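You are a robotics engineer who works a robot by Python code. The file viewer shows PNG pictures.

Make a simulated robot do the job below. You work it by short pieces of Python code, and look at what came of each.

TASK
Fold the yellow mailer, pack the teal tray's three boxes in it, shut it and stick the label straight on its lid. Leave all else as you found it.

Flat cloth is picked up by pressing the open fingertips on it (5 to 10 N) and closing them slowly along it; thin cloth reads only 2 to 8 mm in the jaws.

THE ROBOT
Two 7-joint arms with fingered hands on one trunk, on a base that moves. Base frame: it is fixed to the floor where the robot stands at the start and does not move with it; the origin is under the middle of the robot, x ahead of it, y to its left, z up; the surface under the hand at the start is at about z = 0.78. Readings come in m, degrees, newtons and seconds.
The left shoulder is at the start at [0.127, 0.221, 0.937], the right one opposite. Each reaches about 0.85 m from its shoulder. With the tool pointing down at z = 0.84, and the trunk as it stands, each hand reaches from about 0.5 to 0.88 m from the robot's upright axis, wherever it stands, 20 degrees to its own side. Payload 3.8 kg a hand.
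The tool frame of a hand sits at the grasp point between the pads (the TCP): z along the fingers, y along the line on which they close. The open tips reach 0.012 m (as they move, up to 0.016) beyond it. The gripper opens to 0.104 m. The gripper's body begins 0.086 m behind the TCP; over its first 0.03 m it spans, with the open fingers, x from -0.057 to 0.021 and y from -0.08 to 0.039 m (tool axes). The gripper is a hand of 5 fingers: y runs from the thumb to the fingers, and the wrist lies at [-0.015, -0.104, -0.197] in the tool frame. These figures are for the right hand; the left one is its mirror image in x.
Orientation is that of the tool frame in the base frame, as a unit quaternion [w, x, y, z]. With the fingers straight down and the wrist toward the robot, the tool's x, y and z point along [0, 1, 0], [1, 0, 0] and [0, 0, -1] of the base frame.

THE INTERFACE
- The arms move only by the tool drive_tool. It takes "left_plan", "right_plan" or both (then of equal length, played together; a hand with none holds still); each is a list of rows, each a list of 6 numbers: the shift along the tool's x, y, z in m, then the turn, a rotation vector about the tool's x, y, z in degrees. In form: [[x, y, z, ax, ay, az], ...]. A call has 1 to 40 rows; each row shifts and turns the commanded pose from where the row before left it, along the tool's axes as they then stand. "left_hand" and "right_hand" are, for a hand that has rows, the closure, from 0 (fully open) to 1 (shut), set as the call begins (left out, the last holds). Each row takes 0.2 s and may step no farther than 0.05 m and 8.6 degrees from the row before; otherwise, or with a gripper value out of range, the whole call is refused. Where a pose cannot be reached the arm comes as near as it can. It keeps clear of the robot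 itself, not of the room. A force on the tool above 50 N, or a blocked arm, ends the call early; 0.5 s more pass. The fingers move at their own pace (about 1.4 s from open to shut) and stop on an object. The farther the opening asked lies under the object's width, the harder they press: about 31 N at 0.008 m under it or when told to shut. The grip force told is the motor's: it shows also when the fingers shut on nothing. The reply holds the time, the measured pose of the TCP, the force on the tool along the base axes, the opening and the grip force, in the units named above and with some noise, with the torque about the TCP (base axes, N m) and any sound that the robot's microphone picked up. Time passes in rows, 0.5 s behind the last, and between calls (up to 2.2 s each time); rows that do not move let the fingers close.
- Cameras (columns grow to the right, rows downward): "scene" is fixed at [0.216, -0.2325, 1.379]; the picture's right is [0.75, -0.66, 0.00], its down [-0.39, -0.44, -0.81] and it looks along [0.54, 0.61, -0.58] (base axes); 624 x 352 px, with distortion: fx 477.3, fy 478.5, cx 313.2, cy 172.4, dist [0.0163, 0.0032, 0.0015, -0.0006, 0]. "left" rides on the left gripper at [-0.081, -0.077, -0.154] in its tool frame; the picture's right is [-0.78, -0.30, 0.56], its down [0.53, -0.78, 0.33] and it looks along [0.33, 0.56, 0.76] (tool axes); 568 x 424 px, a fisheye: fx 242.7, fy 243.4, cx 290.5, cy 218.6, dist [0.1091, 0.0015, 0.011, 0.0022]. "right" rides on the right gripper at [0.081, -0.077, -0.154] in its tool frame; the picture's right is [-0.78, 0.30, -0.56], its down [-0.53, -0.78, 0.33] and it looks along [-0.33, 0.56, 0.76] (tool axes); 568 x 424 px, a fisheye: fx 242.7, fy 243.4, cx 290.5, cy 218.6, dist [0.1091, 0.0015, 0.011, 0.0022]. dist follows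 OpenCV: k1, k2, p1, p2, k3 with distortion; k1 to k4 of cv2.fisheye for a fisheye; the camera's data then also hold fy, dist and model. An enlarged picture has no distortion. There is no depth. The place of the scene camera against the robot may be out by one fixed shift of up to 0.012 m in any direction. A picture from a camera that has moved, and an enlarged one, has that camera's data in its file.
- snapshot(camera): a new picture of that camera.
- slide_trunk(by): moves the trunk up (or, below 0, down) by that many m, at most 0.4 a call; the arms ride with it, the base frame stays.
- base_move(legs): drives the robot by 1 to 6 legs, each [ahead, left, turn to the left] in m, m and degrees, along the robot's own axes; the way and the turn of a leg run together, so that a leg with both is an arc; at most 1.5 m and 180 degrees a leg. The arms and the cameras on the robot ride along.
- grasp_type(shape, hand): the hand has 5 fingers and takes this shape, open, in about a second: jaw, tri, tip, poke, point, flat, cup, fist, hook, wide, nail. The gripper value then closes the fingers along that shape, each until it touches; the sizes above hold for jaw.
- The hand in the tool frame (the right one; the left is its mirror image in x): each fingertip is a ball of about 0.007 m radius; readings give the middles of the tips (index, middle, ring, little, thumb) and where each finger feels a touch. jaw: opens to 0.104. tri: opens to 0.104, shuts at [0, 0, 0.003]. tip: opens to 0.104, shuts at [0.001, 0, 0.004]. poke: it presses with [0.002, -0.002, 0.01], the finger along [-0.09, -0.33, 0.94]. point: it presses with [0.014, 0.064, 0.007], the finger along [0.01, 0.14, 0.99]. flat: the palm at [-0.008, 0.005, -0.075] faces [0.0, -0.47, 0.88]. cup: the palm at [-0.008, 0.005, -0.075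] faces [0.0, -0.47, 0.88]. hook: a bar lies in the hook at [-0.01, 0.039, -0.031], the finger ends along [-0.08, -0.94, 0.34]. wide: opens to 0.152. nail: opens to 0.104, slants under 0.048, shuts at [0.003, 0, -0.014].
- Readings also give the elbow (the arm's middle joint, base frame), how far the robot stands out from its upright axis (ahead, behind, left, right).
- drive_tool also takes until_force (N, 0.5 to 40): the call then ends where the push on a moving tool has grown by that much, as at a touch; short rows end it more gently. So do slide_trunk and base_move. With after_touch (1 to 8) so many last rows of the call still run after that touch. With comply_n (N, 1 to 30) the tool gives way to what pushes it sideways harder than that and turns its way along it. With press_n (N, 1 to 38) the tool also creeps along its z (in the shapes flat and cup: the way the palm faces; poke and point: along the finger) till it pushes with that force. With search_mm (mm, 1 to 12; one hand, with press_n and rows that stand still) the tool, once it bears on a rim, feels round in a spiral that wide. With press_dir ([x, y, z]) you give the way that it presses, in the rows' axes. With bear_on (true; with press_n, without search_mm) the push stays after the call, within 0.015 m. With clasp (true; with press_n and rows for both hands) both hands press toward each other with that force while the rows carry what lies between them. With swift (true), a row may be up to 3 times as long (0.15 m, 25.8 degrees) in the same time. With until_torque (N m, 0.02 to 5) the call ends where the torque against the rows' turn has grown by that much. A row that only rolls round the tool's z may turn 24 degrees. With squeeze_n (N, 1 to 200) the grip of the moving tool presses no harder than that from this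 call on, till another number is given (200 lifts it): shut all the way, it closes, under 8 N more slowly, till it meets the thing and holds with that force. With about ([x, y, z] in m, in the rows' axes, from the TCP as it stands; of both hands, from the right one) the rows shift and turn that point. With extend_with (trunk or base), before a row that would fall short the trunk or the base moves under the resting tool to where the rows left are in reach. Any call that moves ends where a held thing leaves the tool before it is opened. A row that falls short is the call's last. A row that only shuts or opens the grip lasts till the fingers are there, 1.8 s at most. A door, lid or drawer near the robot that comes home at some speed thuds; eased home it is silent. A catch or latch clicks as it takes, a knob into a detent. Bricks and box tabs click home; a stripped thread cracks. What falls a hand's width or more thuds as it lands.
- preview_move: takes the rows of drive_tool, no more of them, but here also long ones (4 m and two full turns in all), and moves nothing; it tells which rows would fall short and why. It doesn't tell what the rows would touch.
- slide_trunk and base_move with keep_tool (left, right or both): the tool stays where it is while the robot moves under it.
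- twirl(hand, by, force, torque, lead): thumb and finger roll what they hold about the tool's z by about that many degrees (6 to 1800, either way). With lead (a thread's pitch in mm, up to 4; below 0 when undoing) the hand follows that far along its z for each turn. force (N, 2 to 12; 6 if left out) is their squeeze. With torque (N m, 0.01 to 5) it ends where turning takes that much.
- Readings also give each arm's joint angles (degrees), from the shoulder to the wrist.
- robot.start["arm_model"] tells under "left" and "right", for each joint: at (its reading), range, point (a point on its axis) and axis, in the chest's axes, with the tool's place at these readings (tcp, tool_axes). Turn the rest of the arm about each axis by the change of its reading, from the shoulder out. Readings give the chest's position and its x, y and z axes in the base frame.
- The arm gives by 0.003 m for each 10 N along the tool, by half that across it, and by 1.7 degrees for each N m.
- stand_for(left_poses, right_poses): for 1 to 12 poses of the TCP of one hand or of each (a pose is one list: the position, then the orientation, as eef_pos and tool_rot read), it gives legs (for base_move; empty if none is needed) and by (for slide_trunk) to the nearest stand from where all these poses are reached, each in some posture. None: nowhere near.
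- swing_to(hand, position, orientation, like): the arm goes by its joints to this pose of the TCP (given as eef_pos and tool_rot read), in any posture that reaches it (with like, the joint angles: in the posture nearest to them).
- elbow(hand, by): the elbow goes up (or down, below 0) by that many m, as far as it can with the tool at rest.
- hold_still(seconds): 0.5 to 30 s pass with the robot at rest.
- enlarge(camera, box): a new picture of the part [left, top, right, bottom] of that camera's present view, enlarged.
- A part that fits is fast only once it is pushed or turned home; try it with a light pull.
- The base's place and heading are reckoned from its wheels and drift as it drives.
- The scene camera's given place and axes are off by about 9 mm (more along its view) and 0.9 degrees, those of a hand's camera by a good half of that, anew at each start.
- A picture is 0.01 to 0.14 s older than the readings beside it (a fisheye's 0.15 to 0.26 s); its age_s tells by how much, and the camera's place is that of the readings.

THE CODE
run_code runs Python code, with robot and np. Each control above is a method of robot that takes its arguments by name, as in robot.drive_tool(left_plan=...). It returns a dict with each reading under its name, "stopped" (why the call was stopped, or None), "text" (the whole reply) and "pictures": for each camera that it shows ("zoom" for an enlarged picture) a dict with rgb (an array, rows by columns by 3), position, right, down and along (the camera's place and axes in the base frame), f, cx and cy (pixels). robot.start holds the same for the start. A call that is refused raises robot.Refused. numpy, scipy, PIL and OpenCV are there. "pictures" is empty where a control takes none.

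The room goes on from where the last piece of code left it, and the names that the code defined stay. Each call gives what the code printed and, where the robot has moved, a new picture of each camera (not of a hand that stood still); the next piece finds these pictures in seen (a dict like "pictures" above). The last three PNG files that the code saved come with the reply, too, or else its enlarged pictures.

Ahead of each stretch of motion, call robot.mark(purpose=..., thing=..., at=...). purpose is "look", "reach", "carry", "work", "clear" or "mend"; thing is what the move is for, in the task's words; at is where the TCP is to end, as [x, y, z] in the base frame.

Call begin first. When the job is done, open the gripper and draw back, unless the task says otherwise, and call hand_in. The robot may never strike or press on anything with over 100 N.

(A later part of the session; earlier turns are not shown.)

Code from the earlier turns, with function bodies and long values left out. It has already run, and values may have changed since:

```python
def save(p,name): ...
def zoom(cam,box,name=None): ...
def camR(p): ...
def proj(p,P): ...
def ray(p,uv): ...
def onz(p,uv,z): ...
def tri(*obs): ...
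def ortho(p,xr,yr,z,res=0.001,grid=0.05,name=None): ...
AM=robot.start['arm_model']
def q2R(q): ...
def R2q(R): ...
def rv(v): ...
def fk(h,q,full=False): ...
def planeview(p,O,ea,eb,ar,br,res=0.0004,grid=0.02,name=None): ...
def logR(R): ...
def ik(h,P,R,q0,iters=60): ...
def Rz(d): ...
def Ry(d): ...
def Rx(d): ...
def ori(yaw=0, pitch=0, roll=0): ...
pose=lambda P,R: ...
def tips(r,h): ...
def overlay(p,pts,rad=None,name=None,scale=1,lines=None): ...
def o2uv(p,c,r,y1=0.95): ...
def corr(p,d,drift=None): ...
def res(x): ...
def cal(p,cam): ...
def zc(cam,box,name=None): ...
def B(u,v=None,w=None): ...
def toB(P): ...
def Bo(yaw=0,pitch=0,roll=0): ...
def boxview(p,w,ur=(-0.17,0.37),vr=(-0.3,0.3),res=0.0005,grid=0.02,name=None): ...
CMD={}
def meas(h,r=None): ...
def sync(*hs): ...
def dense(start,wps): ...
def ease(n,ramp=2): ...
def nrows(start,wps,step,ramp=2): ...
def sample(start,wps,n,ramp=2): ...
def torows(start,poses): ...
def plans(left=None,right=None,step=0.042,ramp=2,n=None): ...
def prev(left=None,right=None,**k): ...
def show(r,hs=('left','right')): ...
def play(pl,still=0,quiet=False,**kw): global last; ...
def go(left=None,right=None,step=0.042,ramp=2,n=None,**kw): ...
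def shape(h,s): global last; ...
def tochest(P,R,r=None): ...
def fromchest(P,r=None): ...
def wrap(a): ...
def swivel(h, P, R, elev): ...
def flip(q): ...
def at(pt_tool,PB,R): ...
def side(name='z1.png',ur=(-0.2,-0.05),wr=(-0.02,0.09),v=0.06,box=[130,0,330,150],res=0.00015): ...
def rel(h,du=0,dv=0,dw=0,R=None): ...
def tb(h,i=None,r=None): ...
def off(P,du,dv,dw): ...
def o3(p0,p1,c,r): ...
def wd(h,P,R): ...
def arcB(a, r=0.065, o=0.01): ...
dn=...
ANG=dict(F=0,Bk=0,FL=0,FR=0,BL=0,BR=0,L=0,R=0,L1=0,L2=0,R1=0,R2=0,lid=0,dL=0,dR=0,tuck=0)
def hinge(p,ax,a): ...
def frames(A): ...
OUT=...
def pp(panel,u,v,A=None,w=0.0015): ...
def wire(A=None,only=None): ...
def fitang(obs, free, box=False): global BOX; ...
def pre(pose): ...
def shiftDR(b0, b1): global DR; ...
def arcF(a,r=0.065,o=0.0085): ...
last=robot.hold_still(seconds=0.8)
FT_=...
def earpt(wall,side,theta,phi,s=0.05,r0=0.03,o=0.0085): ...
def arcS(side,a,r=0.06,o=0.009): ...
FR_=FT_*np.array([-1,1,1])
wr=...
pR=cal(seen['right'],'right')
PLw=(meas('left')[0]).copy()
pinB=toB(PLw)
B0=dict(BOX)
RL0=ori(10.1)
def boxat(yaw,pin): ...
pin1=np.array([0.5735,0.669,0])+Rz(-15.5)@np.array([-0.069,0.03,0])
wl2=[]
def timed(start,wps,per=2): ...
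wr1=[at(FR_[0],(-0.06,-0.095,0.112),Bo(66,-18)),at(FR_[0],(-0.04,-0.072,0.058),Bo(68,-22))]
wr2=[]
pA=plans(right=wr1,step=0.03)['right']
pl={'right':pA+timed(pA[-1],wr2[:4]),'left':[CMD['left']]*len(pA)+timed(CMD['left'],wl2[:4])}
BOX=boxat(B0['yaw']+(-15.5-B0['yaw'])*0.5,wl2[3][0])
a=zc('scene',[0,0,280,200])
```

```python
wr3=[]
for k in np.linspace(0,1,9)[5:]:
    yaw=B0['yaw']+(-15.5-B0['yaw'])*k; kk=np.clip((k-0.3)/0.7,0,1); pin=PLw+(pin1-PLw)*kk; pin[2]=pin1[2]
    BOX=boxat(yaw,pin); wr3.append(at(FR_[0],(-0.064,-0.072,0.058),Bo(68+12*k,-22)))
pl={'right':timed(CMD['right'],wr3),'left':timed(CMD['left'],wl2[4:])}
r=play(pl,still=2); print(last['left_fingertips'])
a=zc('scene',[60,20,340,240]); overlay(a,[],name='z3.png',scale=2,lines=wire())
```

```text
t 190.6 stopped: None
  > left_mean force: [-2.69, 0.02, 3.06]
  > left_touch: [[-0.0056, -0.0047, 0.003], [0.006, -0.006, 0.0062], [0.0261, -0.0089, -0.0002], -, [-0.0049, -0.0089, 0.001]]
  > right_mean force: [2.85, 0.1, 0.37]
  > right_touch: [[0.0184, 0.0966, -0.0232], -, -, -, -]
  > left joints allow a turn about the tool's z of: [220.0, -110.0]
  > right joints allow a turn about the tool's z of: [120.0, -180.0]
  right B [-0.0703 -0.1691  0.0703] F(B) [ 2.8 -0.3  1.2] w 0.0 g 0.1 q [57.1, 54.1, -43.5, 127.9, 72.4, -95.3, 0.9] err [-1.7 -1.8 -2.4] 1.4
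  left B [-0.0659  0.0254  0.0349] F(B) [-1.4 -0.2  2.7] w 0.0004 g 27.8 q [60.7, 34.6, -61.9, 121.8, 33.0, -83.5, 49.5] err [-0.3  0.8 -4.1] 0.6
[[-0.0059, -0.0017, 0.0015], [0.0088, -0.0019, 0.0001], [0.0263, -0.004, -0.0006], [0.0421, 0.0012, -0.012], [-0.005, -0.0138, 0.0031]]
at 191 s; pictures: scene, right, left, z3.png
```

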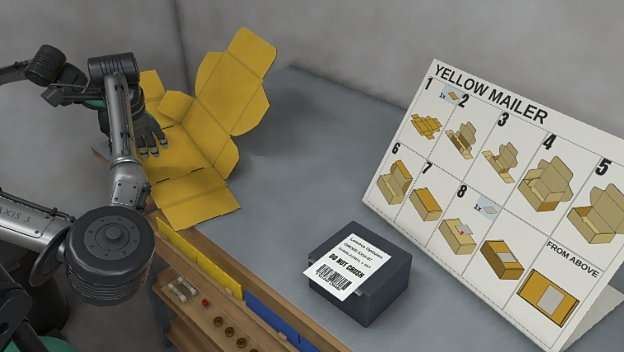

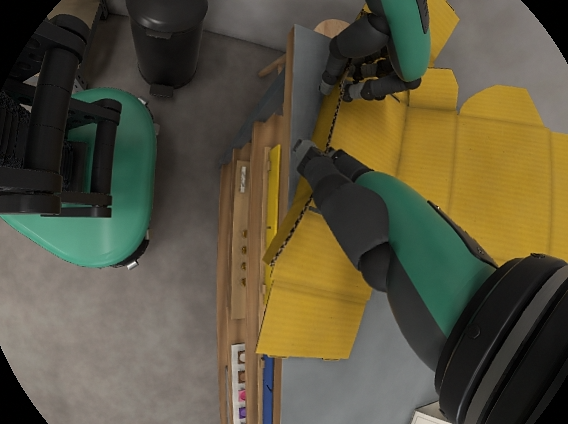

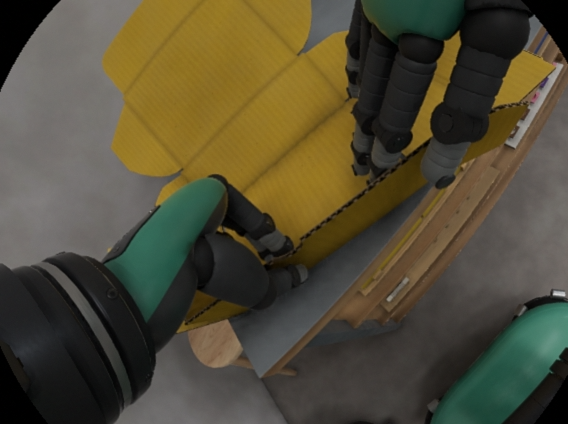

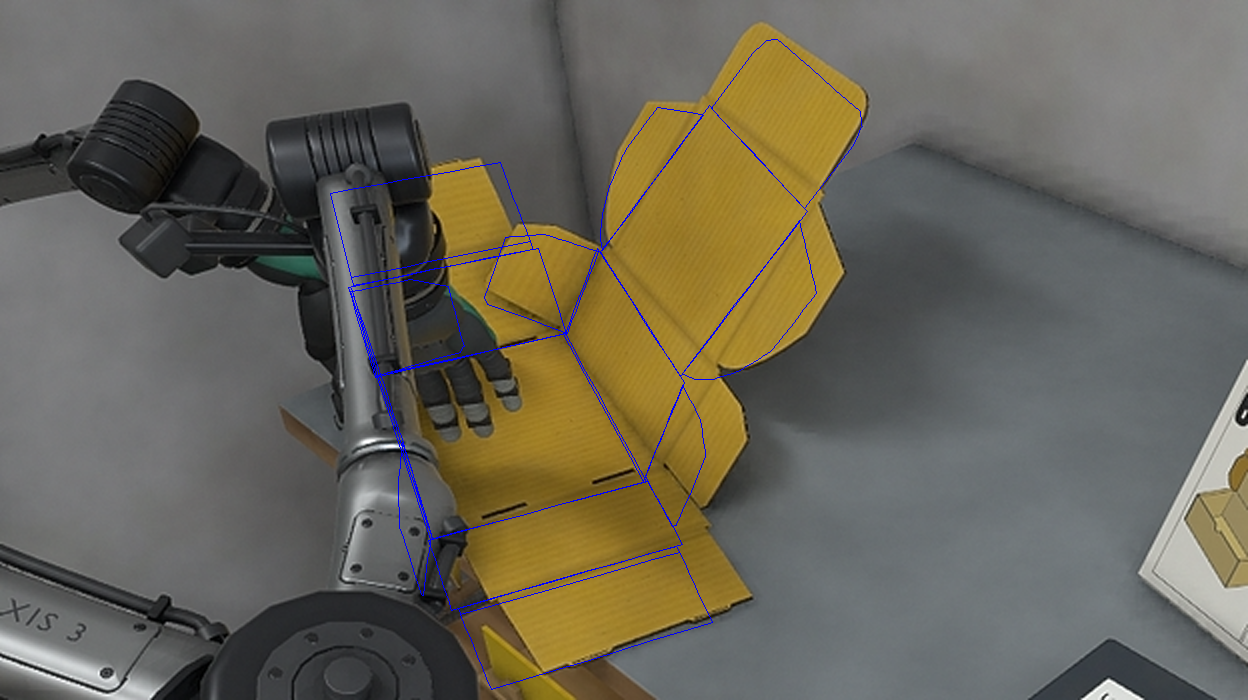

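```python
pR=cal(seen['right'],'right'); pL=cal(seen['left'],'left'); ANG.update(F=78,FR=-10)
fitang([(a,(375,298),'R2',65.5,-273),(a,(271,335),'R2',-65.5,-273),(a,(252,255),'base',-38,-106.4),(a,(306,238),'base',38,-106.4),(a,(422,136),'dR',257,-170),(a,(323,51),'dL',257,170),(a,(411,97),'lid',288,-102),(a,(352,48),'lid',288,102),(a,(240,79),'L2',65.5,273),(a,(361,186),'Bk',149,-110),(pR,(257,352),'R2',-65.5,-273),(pR,(349,358),'R2',65.5,-273),(pR,(271,264),'FR',-131,-177),(pR,(458,112),'Bk',149,110),(pL,(529,103),'FR',-131,-177),(pL,(555,64),'R2',-65.5,-273),(pL,(183,322),'F',-149,110),(pL,(333,215),'F',-149,-30)][:-1],['F','FR','Bk','lid','L'],box=True); print(BOX)
overlay(a,[],name='z3.png',scale=2,lines=wire()); overlay(pL,[],name='z1.png',scale=2,lines=wire()); overlay(pR,[],name='z2.png',scale=2,lines=wire()); print(tb('left'),tb('right'))
TC=np.array([0.4642,0.821,0.78])
def toT(P): return ((np.array(P)-TC)@Rz(4.5))[:2]
print([toT(B(u,v,0)) for u,v in ((-0.0715,-0.113),(-0.0725,-0.191),(-0.065,-0.273),(-0.0715,0.113),(0,0))])
```

```text
{'F': 77.7, 'FR': -15.5, 'Bk': 49.1, 'lid': 1.4, 'L': 37.4} [8.676  3.4399 4.7418] res mm [1.  1.  0.1 1.4 0.8 2.  0.6 0.9 0.5 1.1 0.8 2.5 1.7 4.5 1.9 3.8 4.8]
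{'c': array([0.5804, 0.6786, 0.78  ]), 'yaw': np.float64(-10.758166721229507)}
[[-0.0737  0.02    0.0334]
 [-0.0726  0.0347  0.0347]
 [-0.0731  0.0523  0.0353]
 [-0.0665  0.0676  0.0466]
 [-0.0856  0.0219  0.0318]] [[-0.0785 -0.0682  0.0566]
 [-0.055  -0.0685  0.0481]
 [-0.0361 -0.0837  0.0545]
 [-0.0177 -0.1008  0.0775]
 [-0.1136 -0.0897  0.092 ]]
[array([ 0.0059, -0.2413]), array([-0.0156, -0.3163]), array([-0.0299, -0.3973]), array([ 0.0654, -0.0232]), array([ 0.1047, -0.1511])]
at 191 s; pictures: z3.png, z1.png, z2.png
```

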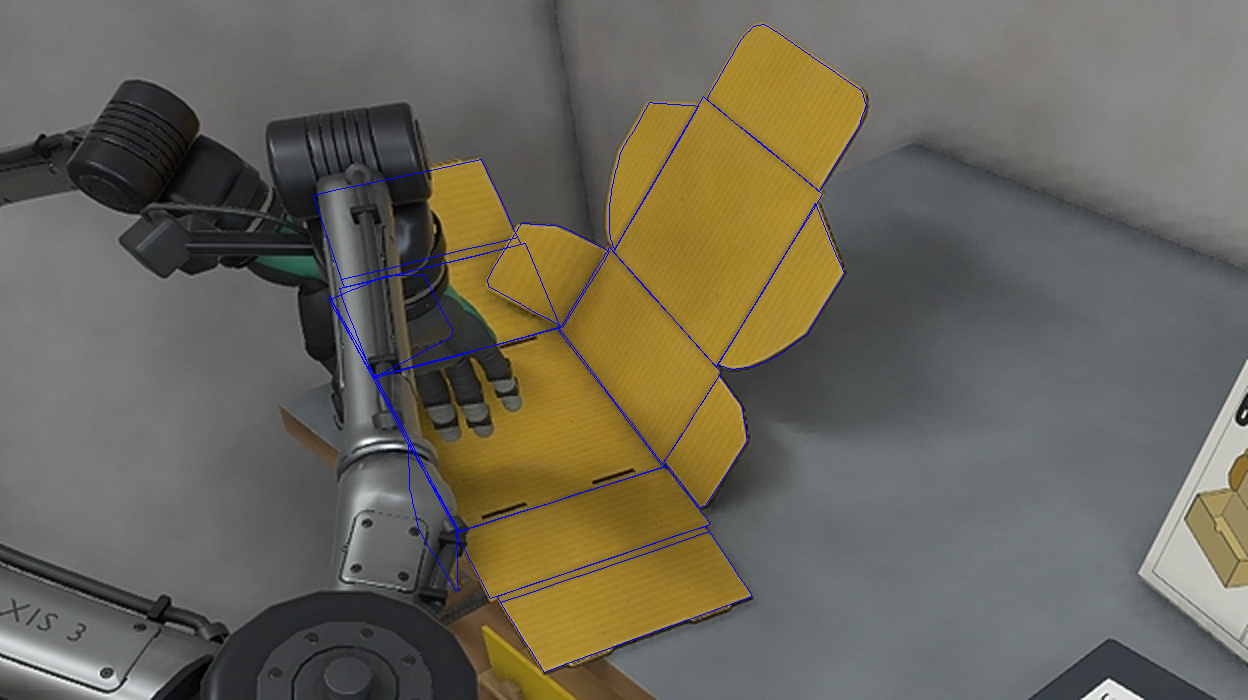

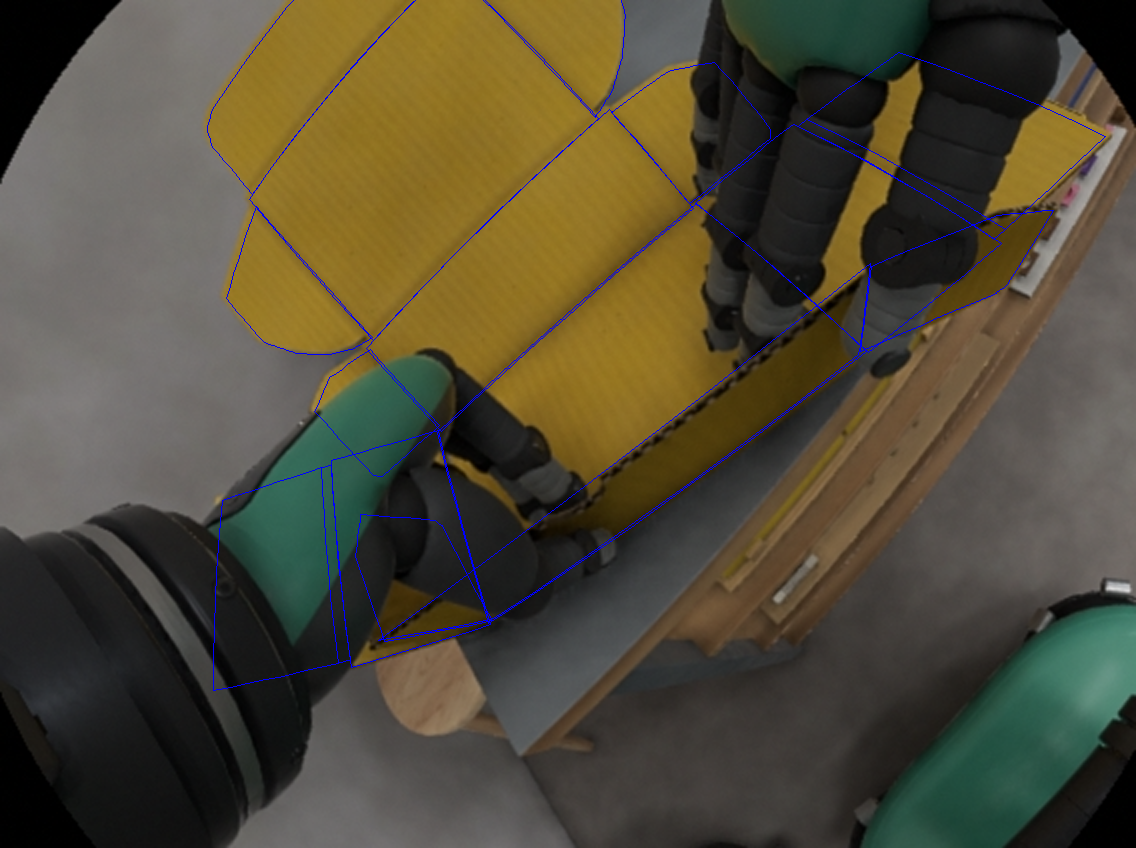

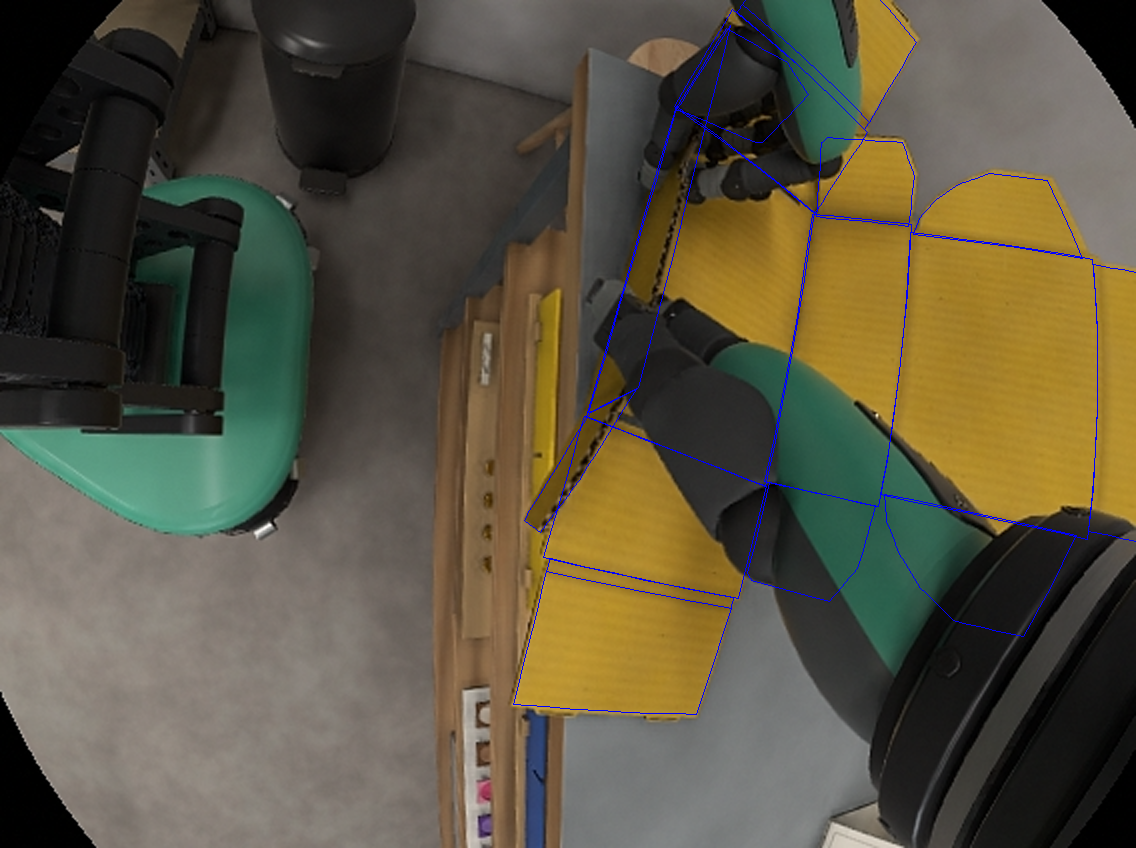

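```python
sync('right'); H=Bo(86,23,0)
wr=[at(FR_[0],(-0.068,-0.085,0.11),Bo(78,-16)),at(FR_[3],(-0.10,-0.17,0.12),Bo(86,5)),at(FR_[3],(-0.13,-0.172,0.075),Bo(88,20)),at(FR_[3],(-0.122,-0.168,0.045),Bo(88,23))]
for P,R in plans(right=wr,step=0.035)['right']: print(np.array([toB(P+R@FR_[i]) for i in (0,1,2,3)]).round(3).tolist(),wd('right',P,R))
p=prev(right=wr,step=0.035)
if 'every row' in p['text']:
    robot.mark(purpose='reach',thing='front right ear of the yellow mailer',at=list(map(float,wr[-1][0])))
    r=go(right=wr,step=0.035)
    robot.mark(purpose='work',thing='hold the yellow mailer down by its front wall',at=list(map(float,meas('left')[0])))
    CMD['left']=(meas('left')[0],ori(-15.5))
    r=go(left=[rel('left',0.006,0,0,Bo(0))],n=4,ramp=0,still=6,press_n=17,bear_on=True); print(tb('left'))
    a=zc('scene',[60,20,340,240]); ANG['F']=88; overlay(a,[],name='z3.png',scale=2,lines=wire())
```

```text
[[-0.076, -0.075, 0.067], [-0.051, -0.07, 0.06], [-0.031, -0.083, 0.069], [-0.014, -0.101, 0.088]] 0.329
[[-0.07, -0.079, 0.092], [-0.046, -0.073, 0.085], [-0.025, -0.086, 0.093], [-0.008, -0.105, 0.112]] 0.333
[[-0.071, -0.091, 0.113], [-0.047, -0.083, 0.107], [-0.026, -0.096, 0.114], [-0.008, -0.116, 0.131]] 0.327
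[[-0.095, -0.109, 0.116], [-0.071, -0.1, 0.111], [-0.049, -0.113, 0.117], [-0.031, -0.134, 0.132]] 0.3
[[-0.126, -0.128, 0.114], [-0.102, -0.118, 0.11], [-0.08, -0.13, 0.115], [-0.061, -0.152, 0.129]] 0.27
[[-0.156, -0.143, 0.11], [-0.133, -0.132, 0.107], [-0.111, -0.144, 0.111], [-0.091, -0.167, 0.123]] 0.249
[[-0.174, -0.149, 0.102], [-0.151, -0.138, 0.101], [-0.129, -0.15, 0.104], [-0.108, -0.172, 0.114]] 0.244
[[-0.189, -0.15, 0.087], [-0.166, -0.137, 0.087], [-0.143, -0.149, 0.089], [-0.123, -0.173, 0.097]] 0.248
[[-0.196, -0.149, 0.067], [-0.173, -0.136, 0.068], [-0.151, -0.148, 0.069], [-0.13, -0.172, 0.074]] 0.268
[[-0.192, -0.146, 0.048], [-0.169, -0.134, 0.049], [-0.147, -0.145, 0.05], [-0.126, -0.169, 0.055]] 0.287
[[-0.188, -0.144, 0.038], [-0.165, -0.132, 0.04], [-0.143, -0.144, 0.041], [-0.122, -0.168, 0.045]] 0.298
11 rows: right hand would fall short: row 7 (row 7: joint 4 at its end (1 is at the shoulder); short by 0.013 m and 3.0 degrees; another posture of the arm reaches the last pose; with extend_with the robot looks for a place from which the rows are in reach)
right fingertips at the last pose, as now bent (base frame): [[0.369, 0.573, 0.823], [0.393, 0.579, 0.821], [0.413, 0.564, 0.817], [0.429, 0.535, 0.824], [0.331, 0.534, 0.827]]
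at 191 s; pictures: scene
```

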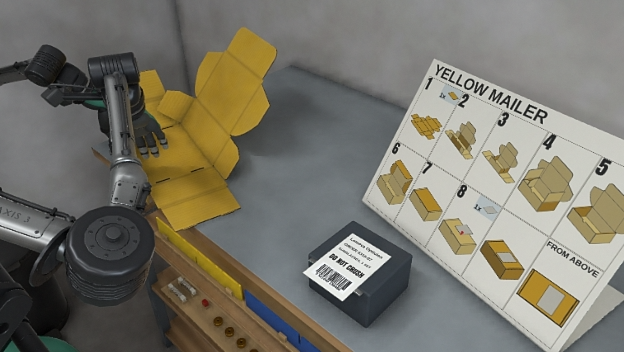

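```python
import inspect
print(BOX,ANG)
print(FR_,FT_)
z=zc('scene',[60,20,340,240],'a.png')
```

```text
{'c': array([0.5804, 0.6786, 0.78  ]), 'yaw': np.float64(-10.758166721229507)} {'F': 77.65661914108085, 'Bk': 49.09150845442732, 'FL': 85, 'FR': -15.544846921402693, 'BL': 70, 'BR': 0, 'L': 37.41861582356145, 'R': 0, 'L1': 0, 'L2': 0, 'R1': 0, 'R2': 0, 'lid': 1.4064157114884948, 'dL': 1, 'dR': 0, 'tuck': 0}
[[ 0.012   0.0933 -0.0218]
 [-0.0105  0.1061 -0.0186]
 [-0.0334  0.0961 -0.0234]
 [-0.0551  0.0763 -0.0363]
 [ 0.0399  0.0569 -0.0468]] [[-0.012   0.0933 -0.0218]
 [ 0.0105  0.1061 -0.0186]
 [ 0.0334  0.0961 -0.0234]
 [ 0.0551  0.0763 -0.0363]
 [-0.0399  0.0569 -0.0468]]
at 191 s; pictures: a.png
```

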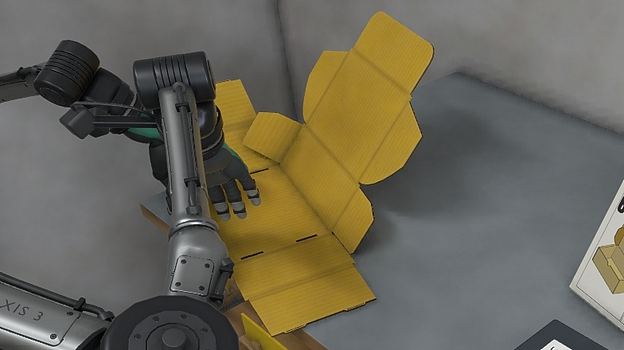

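```python
for c in ('scene','left','right'):
    r=robot.snapshot(camera=c); p=cal(r['pictures'][c],c)
    overlay(p,[],name=c+'_s.png',scale=2,lines=wire())
    globals()['P_'+c]=p
print(last['text'])
```

```text
time: 190.6
left_eef_pos: [0.515, 0.7172, 0.8149]
left_tool_rot: [0.004, 0.798, 0.603, -0.002]
left_ft_force: [-1.4, 0.2, 2.7]
left_mean force: [-2.69, 0.02, 3.06]
left_wrist_torque: [0.02, -0.13, -0.14]
left_gripper_width: 0.0004
left_grasp_force: 27.8
left_shape: jaw
left_fingertips: [[-0.0059, -0.0017, 0.0015], [0.0088, -0.0019, 0.0001], [0.0263, -0.004, -0.0006], [0.0421, 0.0012, -0.012], [-0.005, -0.0138, 0.0031]]
left_touch: [[-0.0056, -0.0047, 0.003], [0.006, -0.006, 0.0062], [0.0261, -0.0089, -0.0002], -, [-0.0049, -0.0089, 0.001]]
left_joint angles: [60.7, 34.6, -61.9, 121.8, 33.0, -83.5, 49.5]
left_elbow: [0.2777, 1.0471, 0.9278]
right_eef_pos: [0.4588, 0.531, 0.8503]
right_tool_rot: [-0.03, 0.216, 0.958, -0.189]
right_ft_force: [2.6, -1.0, 1.2]
right_mean force: [2.85, 0.1, 0.37]
right_wrist_torque: [0.13, -0.11, -0.26]
right_gripper_width: 0.0
right_grasp_force: 0.1
right_shape: flat
right_fingertips: [[0.0121, 0.0975, -0.0249], [-0.0106, 0.106, -0.0186], [-0.0328, 0.0945, -0.0203], [-0.0554, 0.075, -0.0366], [0.0399, 0.0565, -0.0473]]
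right_touch: [[0.0184, 0.0966, -0.0232], -, -, -, -]
right_joint angles: [57.1, 54.1, -43.5, 127.9, 72.4, -95.3, 0.9]
right_elbow: [0.3062, 0.2369, 0.9659]
left joints allow a turn about the tool's z of: [220.0, -110.0]
right joints allow a turn about the tool's z of: [120.0, -180.0]
trunk travel left (down, up): [-0.17, 0.286]
robot x, y, heading: [0.0434, 0.6531, 5.8]
stands out: [0.523, 0.38, 0.431, 0.522]
chest position: [0.0758, 0.6569, 1.0939]
chest axes: [[0.9718, 0.1013, -0.2132], [-0.1036, 0.9946, 0.0], [0.212, 0.022, 0.977]]
at 191 s; pictures: scene_s.png, left_s.png, right_s.png
```

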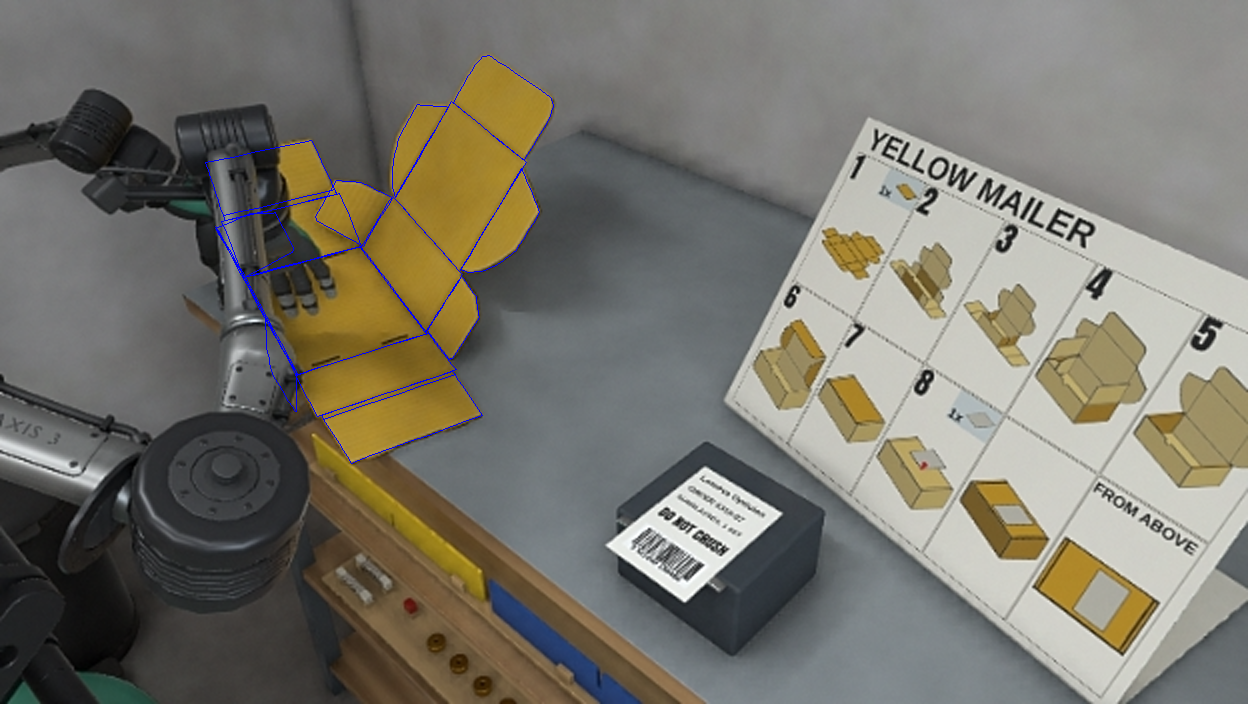

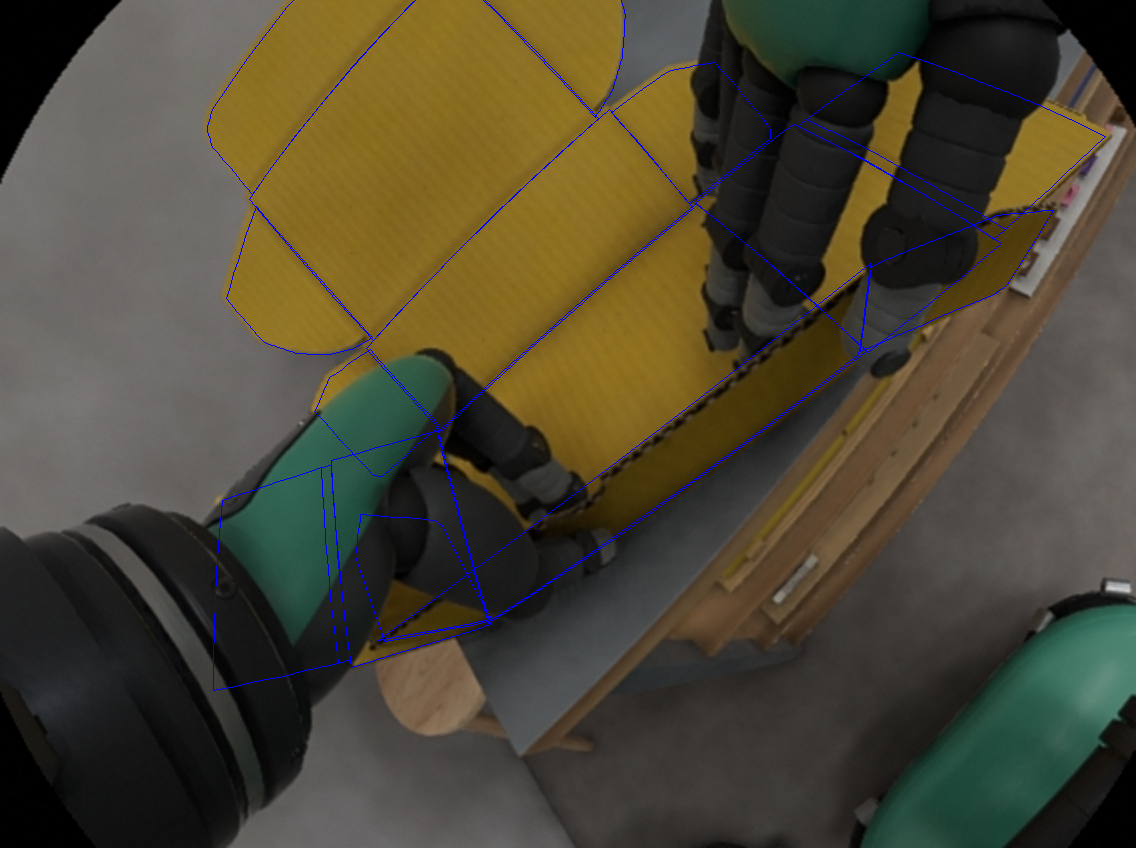

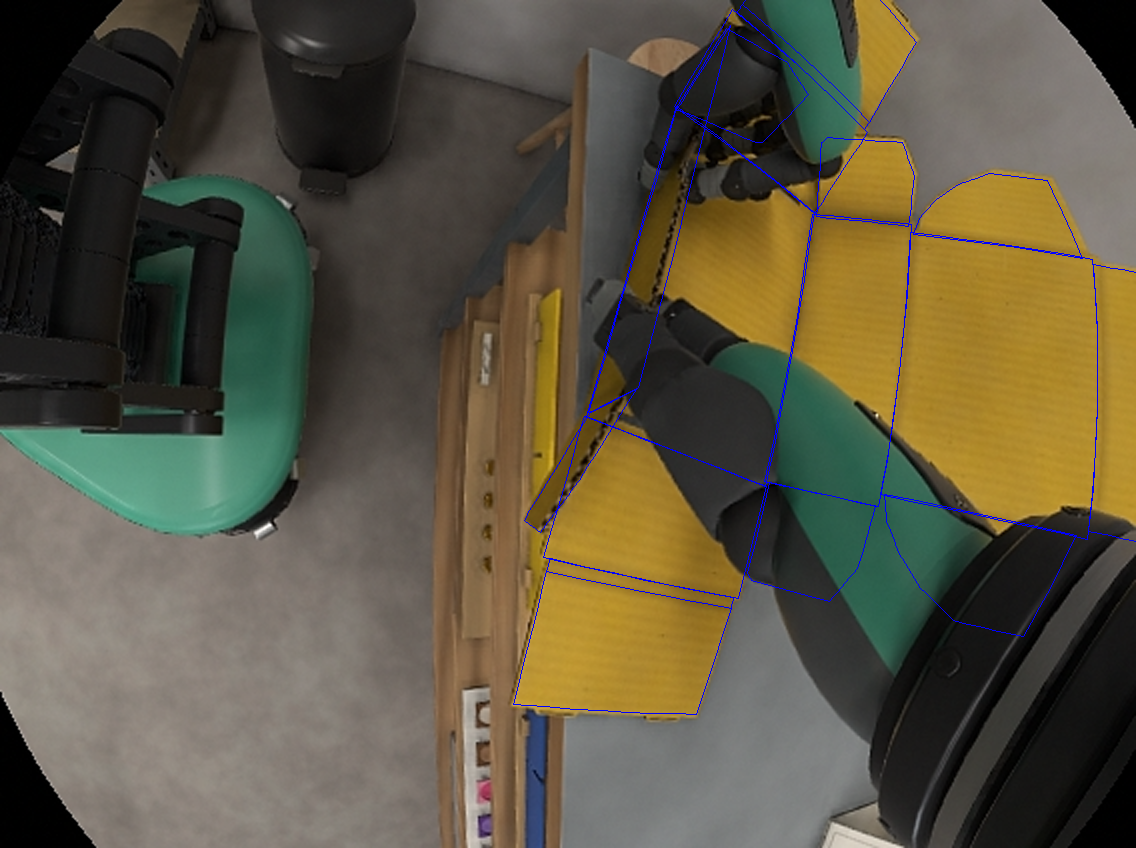

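```python
print(OUT['FR'],OUT['BR'],OUT['F'])
print([ (j,AM['right']['range'][j]) for j in range(7)])
print('shoulder R',fromchest(AM['right']['point'][1]),'L',fromchest(AM['left']['point'][1]))
print(tb('right')); print(tb('left'))
wr=[at(FR_[0],(-0.068,-0.085,0.11),Bo(78,-16)),at(FR_[3],(-0.10,-0.17,0.12),Bo(86,5)),at(FR_[3],(-0.13,-0.172,0.075),Bo(88,20)),at(FR_[3],(-0.122,-0.168,0.045),Bo(88,23))]
print([wd('right',*w) for w in wr], wd('right',*CMD['right']), wd('left',*CMD['left']))
```

```text
[(-75, -110), (-75, -173), (-79, -177), (-131, -177), (-144, -152), (-147, -110)] [(75, -110), (75, -173), (79, -177), (131, -177), (144, -152), (147, -110)] [(-71.5, -110), (-149, -110), (-149, 110), (-71.5, 110)]
[(0, [-66.0, 170.0]), (1, [-23.0, 147.0]), (2, [-147.0, 147.0]), (3, [2.0, 144.0]), (4, [-164.0, 164.0]), (5, [-115.0, 115.0]), (6, [-172.0, 172.0])]
shoulder R [0.1372 0.4409 1.0856] L [0.0914 0.8807 1.0857]
[[-0.0785 -0.0682  0.0566]
 [-0.055  -0.0685  0.0481]
 [-0.0361 -0.0837  0.0545]
 [-0.0177 -0.1008  0.0775]
 [-0.1136 -0.0897  0.092 ]]
[[-0.0737  0.02    0.0334]
 [-0.0726  0.0347  0.0347]
 [-0.0731  0.0523  0.0353]
 [-0.0665  0.0676  0.0466]
 [-0.0856  0.0219  0.0318]]
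[0.333, 0.245, 0.267, 0.298] 0.328 0.356
at 191 s; pictures: none, as the robot has not moved
```

```python
KN=np.array([(0.009,0.022,-0.062),(-0.010,0.026,-0.061),(-0.028,0.021,-0.063),(-0.046,0.014,-0.069),(0.015,-0.02,-0.095)])
P,R=meas('right'); Tt=np.array(last['right_fingertips'])
ln=[[P+R@KN[i],P+R@Tt[i]] for i in range(5)]
overlay(P_left,[P+R@k for k in KN]+[P+R@t for t in Tt],rad=0.009,name='a.png',scale=2,lines=ln)
z=zc('scene',[80,60,200,180])
overlay(z,[P+R@k for k in KN]+[P+R@t for t in Tt],rad=0.009,name='b.png',scale=2,lines=ln)
```

```text
at 191 s; pictures: a.png, b.png
```

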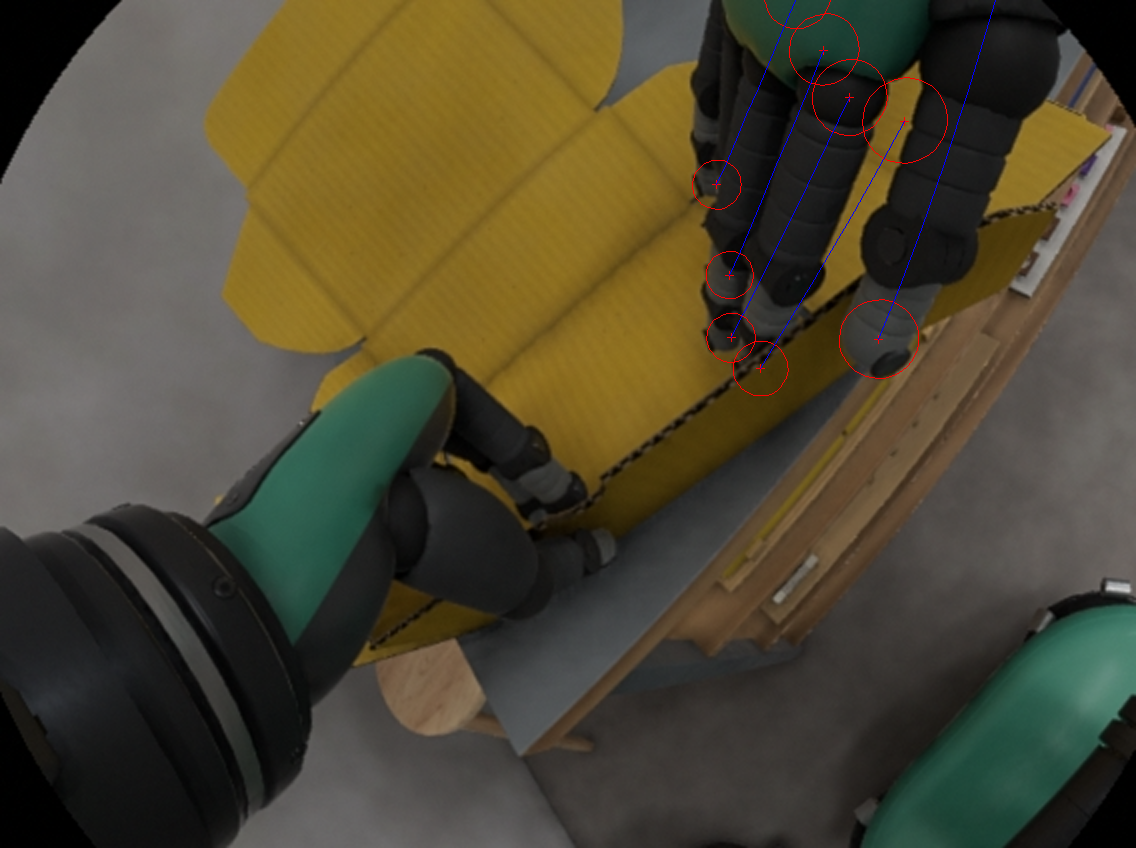

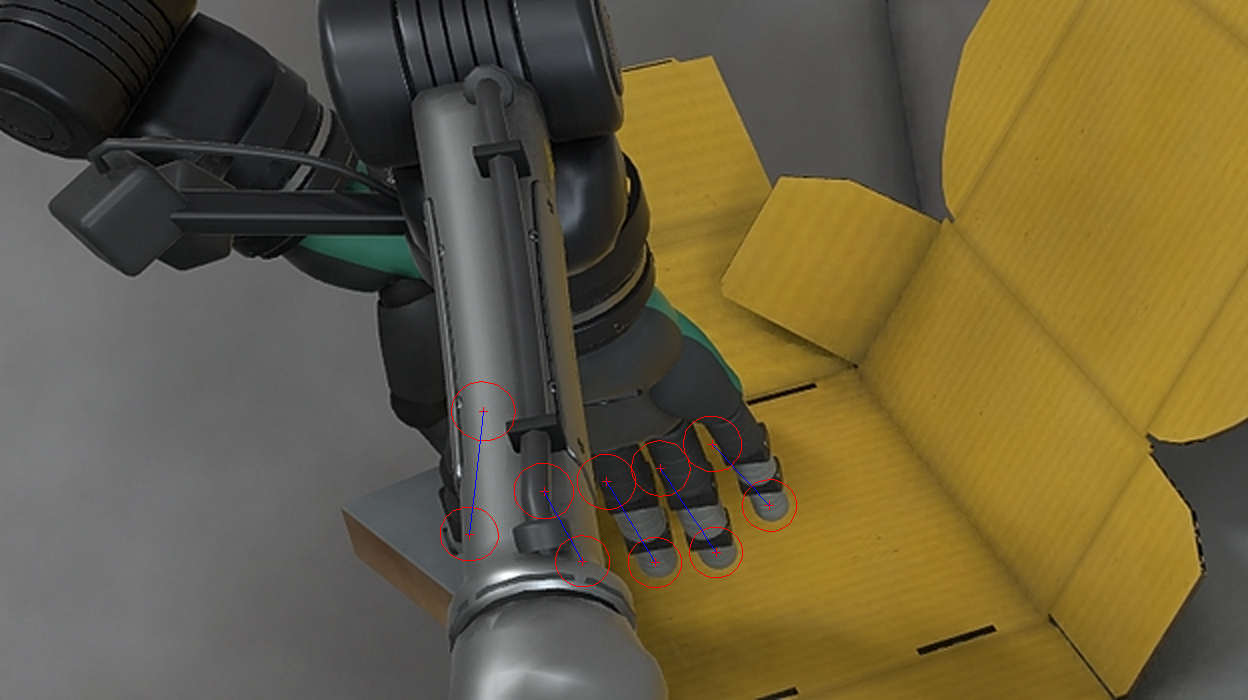

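```python
from matplotlib.path import Path as MPath
```

```text
Traceback (most recent call last):
  File "code88", line 1, in <module>
    from matplotlib.path import Path as MPath
ModuleNotFoundError: No module named 'matplotlib'
at 191 s; pictures: none, as the robot has not moved
```

```python
KN=np.array([(0.011,0.022,-0.062),(-0.010,0.026,-0.061),(-0.030,0.021,-0.063),(-0.049,0.014,-0.069),(0.018,-0.02,-0.095)])
def flatsph(h):
    S=[];N=[]
    for i,nm in enumerate('IMRLT'):
        for f in np.linspace(0,1,10):
            r=0.0075+0.002*f if nm!='T' else 0.008+0.007*f
            S.append(np.r_[FR_[i]+(KN[i]-FR_[i])*f,r]); N.append(nm+str(int(f*9+.5)))
    a=np.array([0,0.88,0.47])
    for x in (-0.042,-0.028,-0.014,0,0.008):
        for d in (0.01,0.03,0.05,0.07):
            S.append(np.r_[np.array([x,0.022,-0.066])-a*d,0.016]); N.append('P')
    S=np.array(S)
    if h=='left': S[:,0]*=-1
    return S,N
def pdist(pts,poly):
    poly=np.array(poly)/1000; a=poly; b=np.roll(poly,-1,0); e=b-a
    d=pts[:,None,:]-a[None]; t=np.clip((d*e).sum(-1)/(e*e).sum(-1),0,1); dd=np.linalg.norm(d-t[...,None]*e,axis=-1).min(1)
    cr=e[None,:,0]*d[...,1]-e[None,:,1]*d[...,0]; ins=(cr>=0).all(1)|(cr<=0).all(1)
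    return np.where(ins,0,dd)
def clear(pose,SN,A=None,only=None,full=False):
    S,N=SN; P,R=pose; C=(P+S[:,:3]@R.T-BOX['c'])@Rz(BOX['yaw']); T=frames(A or ANG); out={}
    for k,o in OUT.items():
        if only and k not in only: continue
        L=(C-T[k][:3,3])@T[k][:3,:3]; di=pdist(L[:,:2],o); d=np.hypot(di,np.maximum(abs(L[:,2]-0.0015)-0.0015,0))-S[:,3]
        i=int(np.argmin(d)); out[k]=(round(float(d[i])*1000,1),N[i],np.round(L[i]*1000).astype(int).tolist())
    if full: return out
    k=min(out,key=lambda k:out[k][0]); return (k,)+out[k]
SR=flatsph('right'); SL=flatsph('left')
print(list(OUT))
wr=[at(FR_[0],(-0.068,-0.080,0.105),Bo(80,-14)),at(FR_[3],(-0.085,-0.165,0.105),Bo(98,14)),at(FR_[3],(-0.128,-0.168,0.085),Bo(98,25)),at(FR_[3],(-0.124,-0.166,0.045),Bo(94,25))]
pl=plans(right=wr)
for p in pl['right']: print(toB(p[0]),wd('right',*p),clear(p,SR))
prev(right=wr)
```

```text
['base', 'F', 'Bk', 'lid', 'tuck', 'FL', 'BL', 'dL', 'L', 'L1', 'L2', 'FR', 'BR', 'dR', 'R', 'R1', 'R2']
[-0.0858 -0.1693  0.0816] 0.33 ('F', 1.9, 'I1', [-146, -80, 13])
[-0.0754 -0.1732  0.1019] 0.335 ('F', 18.8, 'I0', [-164, -77, 25])
[-0.0732 -0.1829  0.1051] 0.332 ('F', 27.6, 'I0', [-177, -86, 24])
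[-0.0794 -0.197   0.0979] 0.325 ('F', 26.9, 'I0', [-182, -102, 13])
[-0.0911 -0.2125  0.0861] 0.319 ('F', 21.9, 'M0', [-175, -107, 16])
[-0.1067 -0.2264  0.0715] 0.315 ('FR', 22.6, 'M0', [-176, -124, -3])
[-0.1247 -0.2358  0.056 ] 0.315 ('FR', 21.3, 'R0', [-173, -145, 2])
[-0.1514 -0.236   0.0404] 0.308 ('FR', 27.3, 'L0', [-174, -169, 5])
[-0.1751 -0.2286  0.0184] 0.309 ('FR', 26.8, 'L0', [-164, -176, -19])
[-0.1755 -0.2247 -0.0072] 0.315 ('FR', 14.7, 'L1', [-138, -183, -20])
[-0.1752 -0.2235 -0.0201] 0.32 ('FR', 14.9, 'L1', [-126, -183, -22])
11 rows: every row is in reach
right fingertips at the last pose, as now bent (base frame): [[0.363, 0.569, 0.824], [0.387, 0.577, 0.822], [0.408, 0.564, 0.818], [0.427, 0.537, 0.824], [0.331, 0.526, 0.826]]
at 191 s; pictures: scene
```

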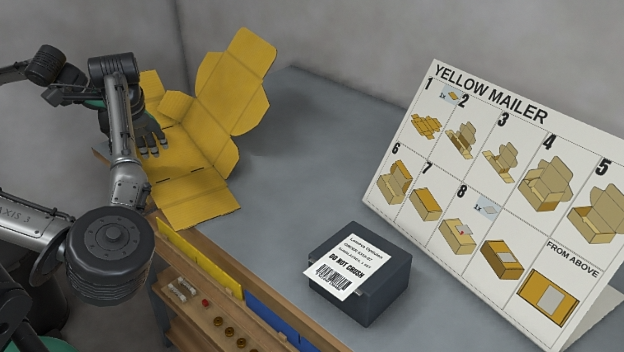

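```python
def simear(poses,SN,key,A0,phi0):
    A=dict(A0); ph=phi0
    for p in poses:
        A[key]=ph
        while clear(p,SN,A,only=[key])[1]<-0.5 and ph<178: ph+=1; A[key]=ph
        oth=[k for k in OUT if k!=key]
        print(np.round(toB(p[0]),3),'wd',wd('right' if SN is SR else 'left',*p),'phi',ph,clear(p,SN,A,only=[key])[1:],'other',clear(p,SN,A,only=oth)[:3])
E=lambda ph,s,r0=0.042: earpt('F',-1,88,ph,s,r0,0.0085)
wp=[at(FR_[3],E(0,0.058),Bo(92,25)),at(FR_[3],E(30,0.060),Bo(88,25)),at(FR_[2],E(55,0.057),Bo(88,25)),at(FR_[1],E(85,0.050),Bo(92,24)),at(FR_[1],E(110,0.052),Bo(98,22)),at(FR_[0],E(137,0.052),Bo(105,20,5)),at(FR_[0],E(163,0.053),Bo(110,18,8))]
A=dict(ANG); A['F']=88
simear(timed(wr[-1],wp,3),SR,'FR',A,-15)
```

```text
[-0.162 -0.224 -0.021] wd 0.33 phi -15 (10.5, 'L1', [-116, -182, -18]) other ('R', 48.2, 'L0')
[-0.148 -0.224 -0.021] wd 0.339 phi -12 (-0.2, 'L1', [-115, -179, -7]) other ('R', 39.4, 'L0')
[-0.135 -0.224 -0.022] wd 0.348 phi 0 (-0.5, 'L0', [-114, -168, -7]) other ('R', 33.7, 'L0')
[-0.126 -0.222 -0.022] wd 0.352 phi 11 (0.1, 'L0', [-113, -167, -8]) other ('F', 31.5, 'R0')
[-0.116 -0.22  -0.021] wd 0.355 phi 21 (-0.1, 'L0', [-113, -167, -7]) other ('F', 26.5, 'R0')
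[-0.107 -0.218 -0.021] wd 0.359 phi 30 (-0.5, 'L0', [-114, -170, -7]) other ('F', 20.4, 'M0')
[-0.094 -0.221 -0.02 ] wd 0.37 phi 39 (0.1, 'L0', [-114, -178, -7]) other ('F', 16.0, 'M0')
[-0.081 -0.223 -0.018] wd 0.381 phi 48 (-0.4, 'R0', [-113, -156, -7]) other ('F', 18.1, 'M0')
[-0.067 -0.226 -0.017] wd 0.392 phi 55 (-0.5, 'R0', [-114, -167, -7]) other ('F', 25.5, 'M0')
[-0.055 -0.221 -0.016] wd 0.404 phi 66 (-0.1, 'M0', [-114, -146, -7]) other ('F', 28.3, 'I0')
[-0.043 -0.217 -0.016] wd 0.416 phi 77 (-0.5, 'M0', [-114, -152, -7]) other ('F', 27.0, 'I0')
[-0.031 -0.212 -0.015] wd 0.428 phi 85 (-0.5, 'M0', [-113, -160, -7]) other ('F', 29.3, 'I0')
[-0.027 -0.206 -0.014] wd 0.435 phi 94 (-0.4, 'M0', [-114, -160, -7]) other ('F', 25.9, 'I0')
[-0.023 -0.199 -0.013] wd 0.441 phi 103 (0.1, 'M0', [-114, -160, -8]) other ('F', 23.6, 'I0')
[-0.019 -0.192 -0.012] wd 0.448 phi 110 (-0.5, 'M0', [-113, -162, -7]) other ('F', 22.9, 'I0')
[-0.014 -0.179 -0.011] wd 0.46 phi 122 (-0.1, 'M0', [-113, -169, -7]) other ('F', 25.7, 'I0')
[-0.009 -0.166 -0.009] wd 0.473 phi 131 (0.6, 'M0', [-113, -178, -8]) other ('F', 26.7, 'T0')
[-0.003 -0.153 -0.008] wd 0.487 phi 137 (-0.5, 'I0', [-114, -162, -7]) other ('F', 22.4, 'T0')
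[-0.008 -0.148 -0.008] wd 0.488 phi 146 (-0.5, 'I0', [-113, -161, -7]) other ('F', 16.1, 'T0')
[-0.012 -0.143 -0.007] wd 0.49 phi 155 (-0.3, 'I0', [-113, -161, -7]) other ('F', 10.1, 'T0')
[-0.017 -0.137 -0.006] wd 0.492 phi 163 (-0.5, 'I0', [-114, -163, -7]) other ('F', 4.9, 'T0')
at 191 s; pictures: none, as the robot has not moved
```

```python
robot.mark(purpose='reach',thing='yellow mailer: front right ear',at=[float(x) for x in wr[-1][0]])
r=go(right=wr)
print(tb('right'))
robot.mark(purpose='work',thing='yellow mailer: hold the front wall down',at=[float(x) for x in CMD['left'][0]])
sync('left')
r=go(left=[rel('left',0.005,0,0,Bo(-2.5))],n=4,still=2,press_n=17,bear_on=True,press_dir=dn('left'))
print(tb('left'))
```

```text
t 193.2 stopped: None
  > left_touch: [[-0.0049, -0.0051, 0.0029], [0.008, -0.007, 0.003], [0.0255, -0.009, 0.0008], -, [-0.0066, -0.0088, 0.0009]]
  > right joints allow a turn about the tool's z of: [0.0, -160.0]
  right B [-0.1734 -0.2249 -0.0209] F(B) [0.2 0.1 0.6] w 0.0 g 0.0 q [33.9, 99.0, -65.4, 128.6, 163.5, -33.3, -118.2] err [ 1.8 -1.4 -0.8] 0.9
[[-0.1919 -0.1494  0.0411]
 [-0.17   -0.1361  0.0406]
 [-0.1466 -0.1445  0.0381]
 [-0.1223 -0.1679  0.0436]
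 [-0.2154 -0.1971  0.0461]]
t 194.6 stopped: None
  > left_mean force: [-4.2, 2.65, 17.0]
  > left_touch: [[-0.0068, -0.0055, 0.0025], [0.0102, -0.0076, -0.0002], [0.0261, -0.0077, -0.0005], -, [-0.0043, -0.0084, 0.0021]]
  > right_mean force: [-0.24, 0.34, -0.14]
  > left joints allow a turn about the tool's z of: [220.0, -110.0]
  left B [-0.0681  0.0248  0.035 ] F(B) [-6.1  0.5 17. ] w 0.0005 g 28.5 q [60.9, 33.0, -62.3, 120.5, 31.3, -85.1, 51.3] err [0. 0. 0.] 0.0
[[-0.0703  0.0179  0.0331]
 [-0.0701  0.0357  0.0348]
 [-0.0704  0.0519  0.036 ]
 [-0.0649  0.0668  0.0469]
 [-0.0825  0.0201  0.0326]]
at 195 s; pictures: scene, right, left
```

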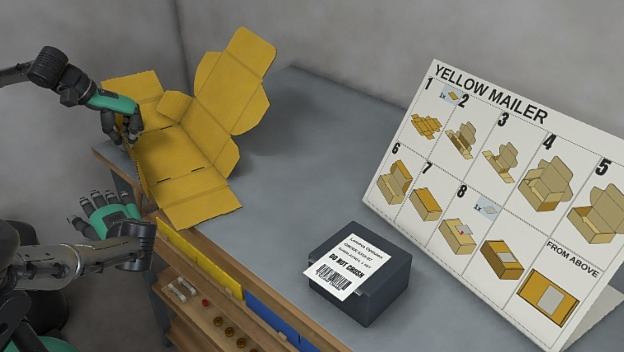

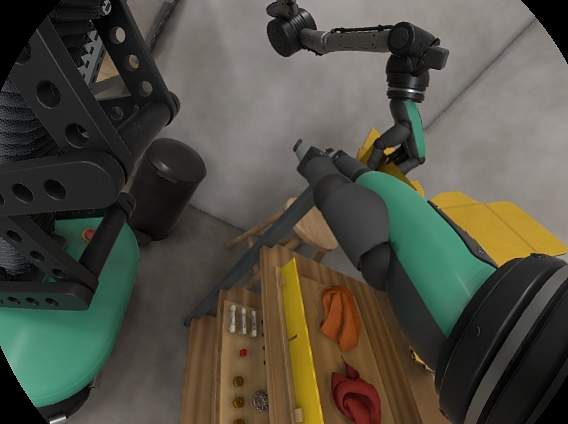

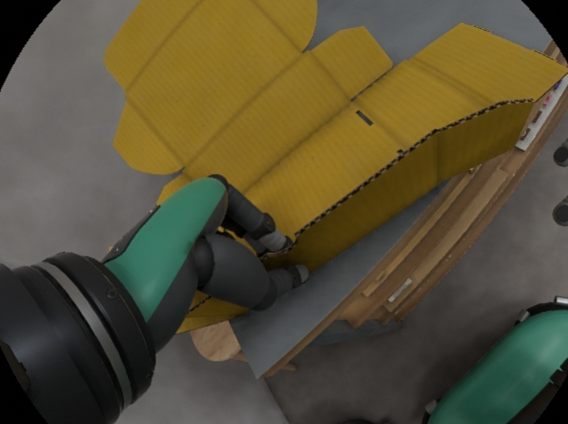

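```python
ANG['F']=86
pL=cal(seen['left'],'left'); overlay(pL,[],name='a.png',scale=2,lines=wire())
z=zc('scene',[60,20,340,240]); overlay(z,[],name='b.png',scale=2,lines=wire())
E=lambda ph,s,r0=0.042: earpt('F',-1,86,ph,s,r0,0.0085)
wp=[at(FR_[3],E(0,0.055),Bo(90,24)),at(FR_[3],E(30,0.056),Bo(88,23)),at(FR_[2],E(55,0.052),Bo(88,22)),at(FR_[1],E(85,0.048),Bo(92,21)),at(FR_[1],E(110,0.050),Bo(98,20)),at(FR_[0],E(137,0.052),Bo(105,19,5)),at(FR_[0],E(163,0.053),Bo(110,18,8))]
pl={'right':timed(CMD['right'],wp,3)}
r=robot.preview_move(right_plan=torows(CMD['right'],pl['right'])); print(r['text'])
```

```text
every row is in reach
right fingertips at the last pose, as now bent (base frame): [[0.518, 0.63, 0.827], [0.538, 0.645, 0.823], [0.561, 0.637, 0.818], [0.588, 0.618, 0.823], [0.499, 0.581, 0.841]]
at 195 s; pictures: scene, a.png, b.png
```

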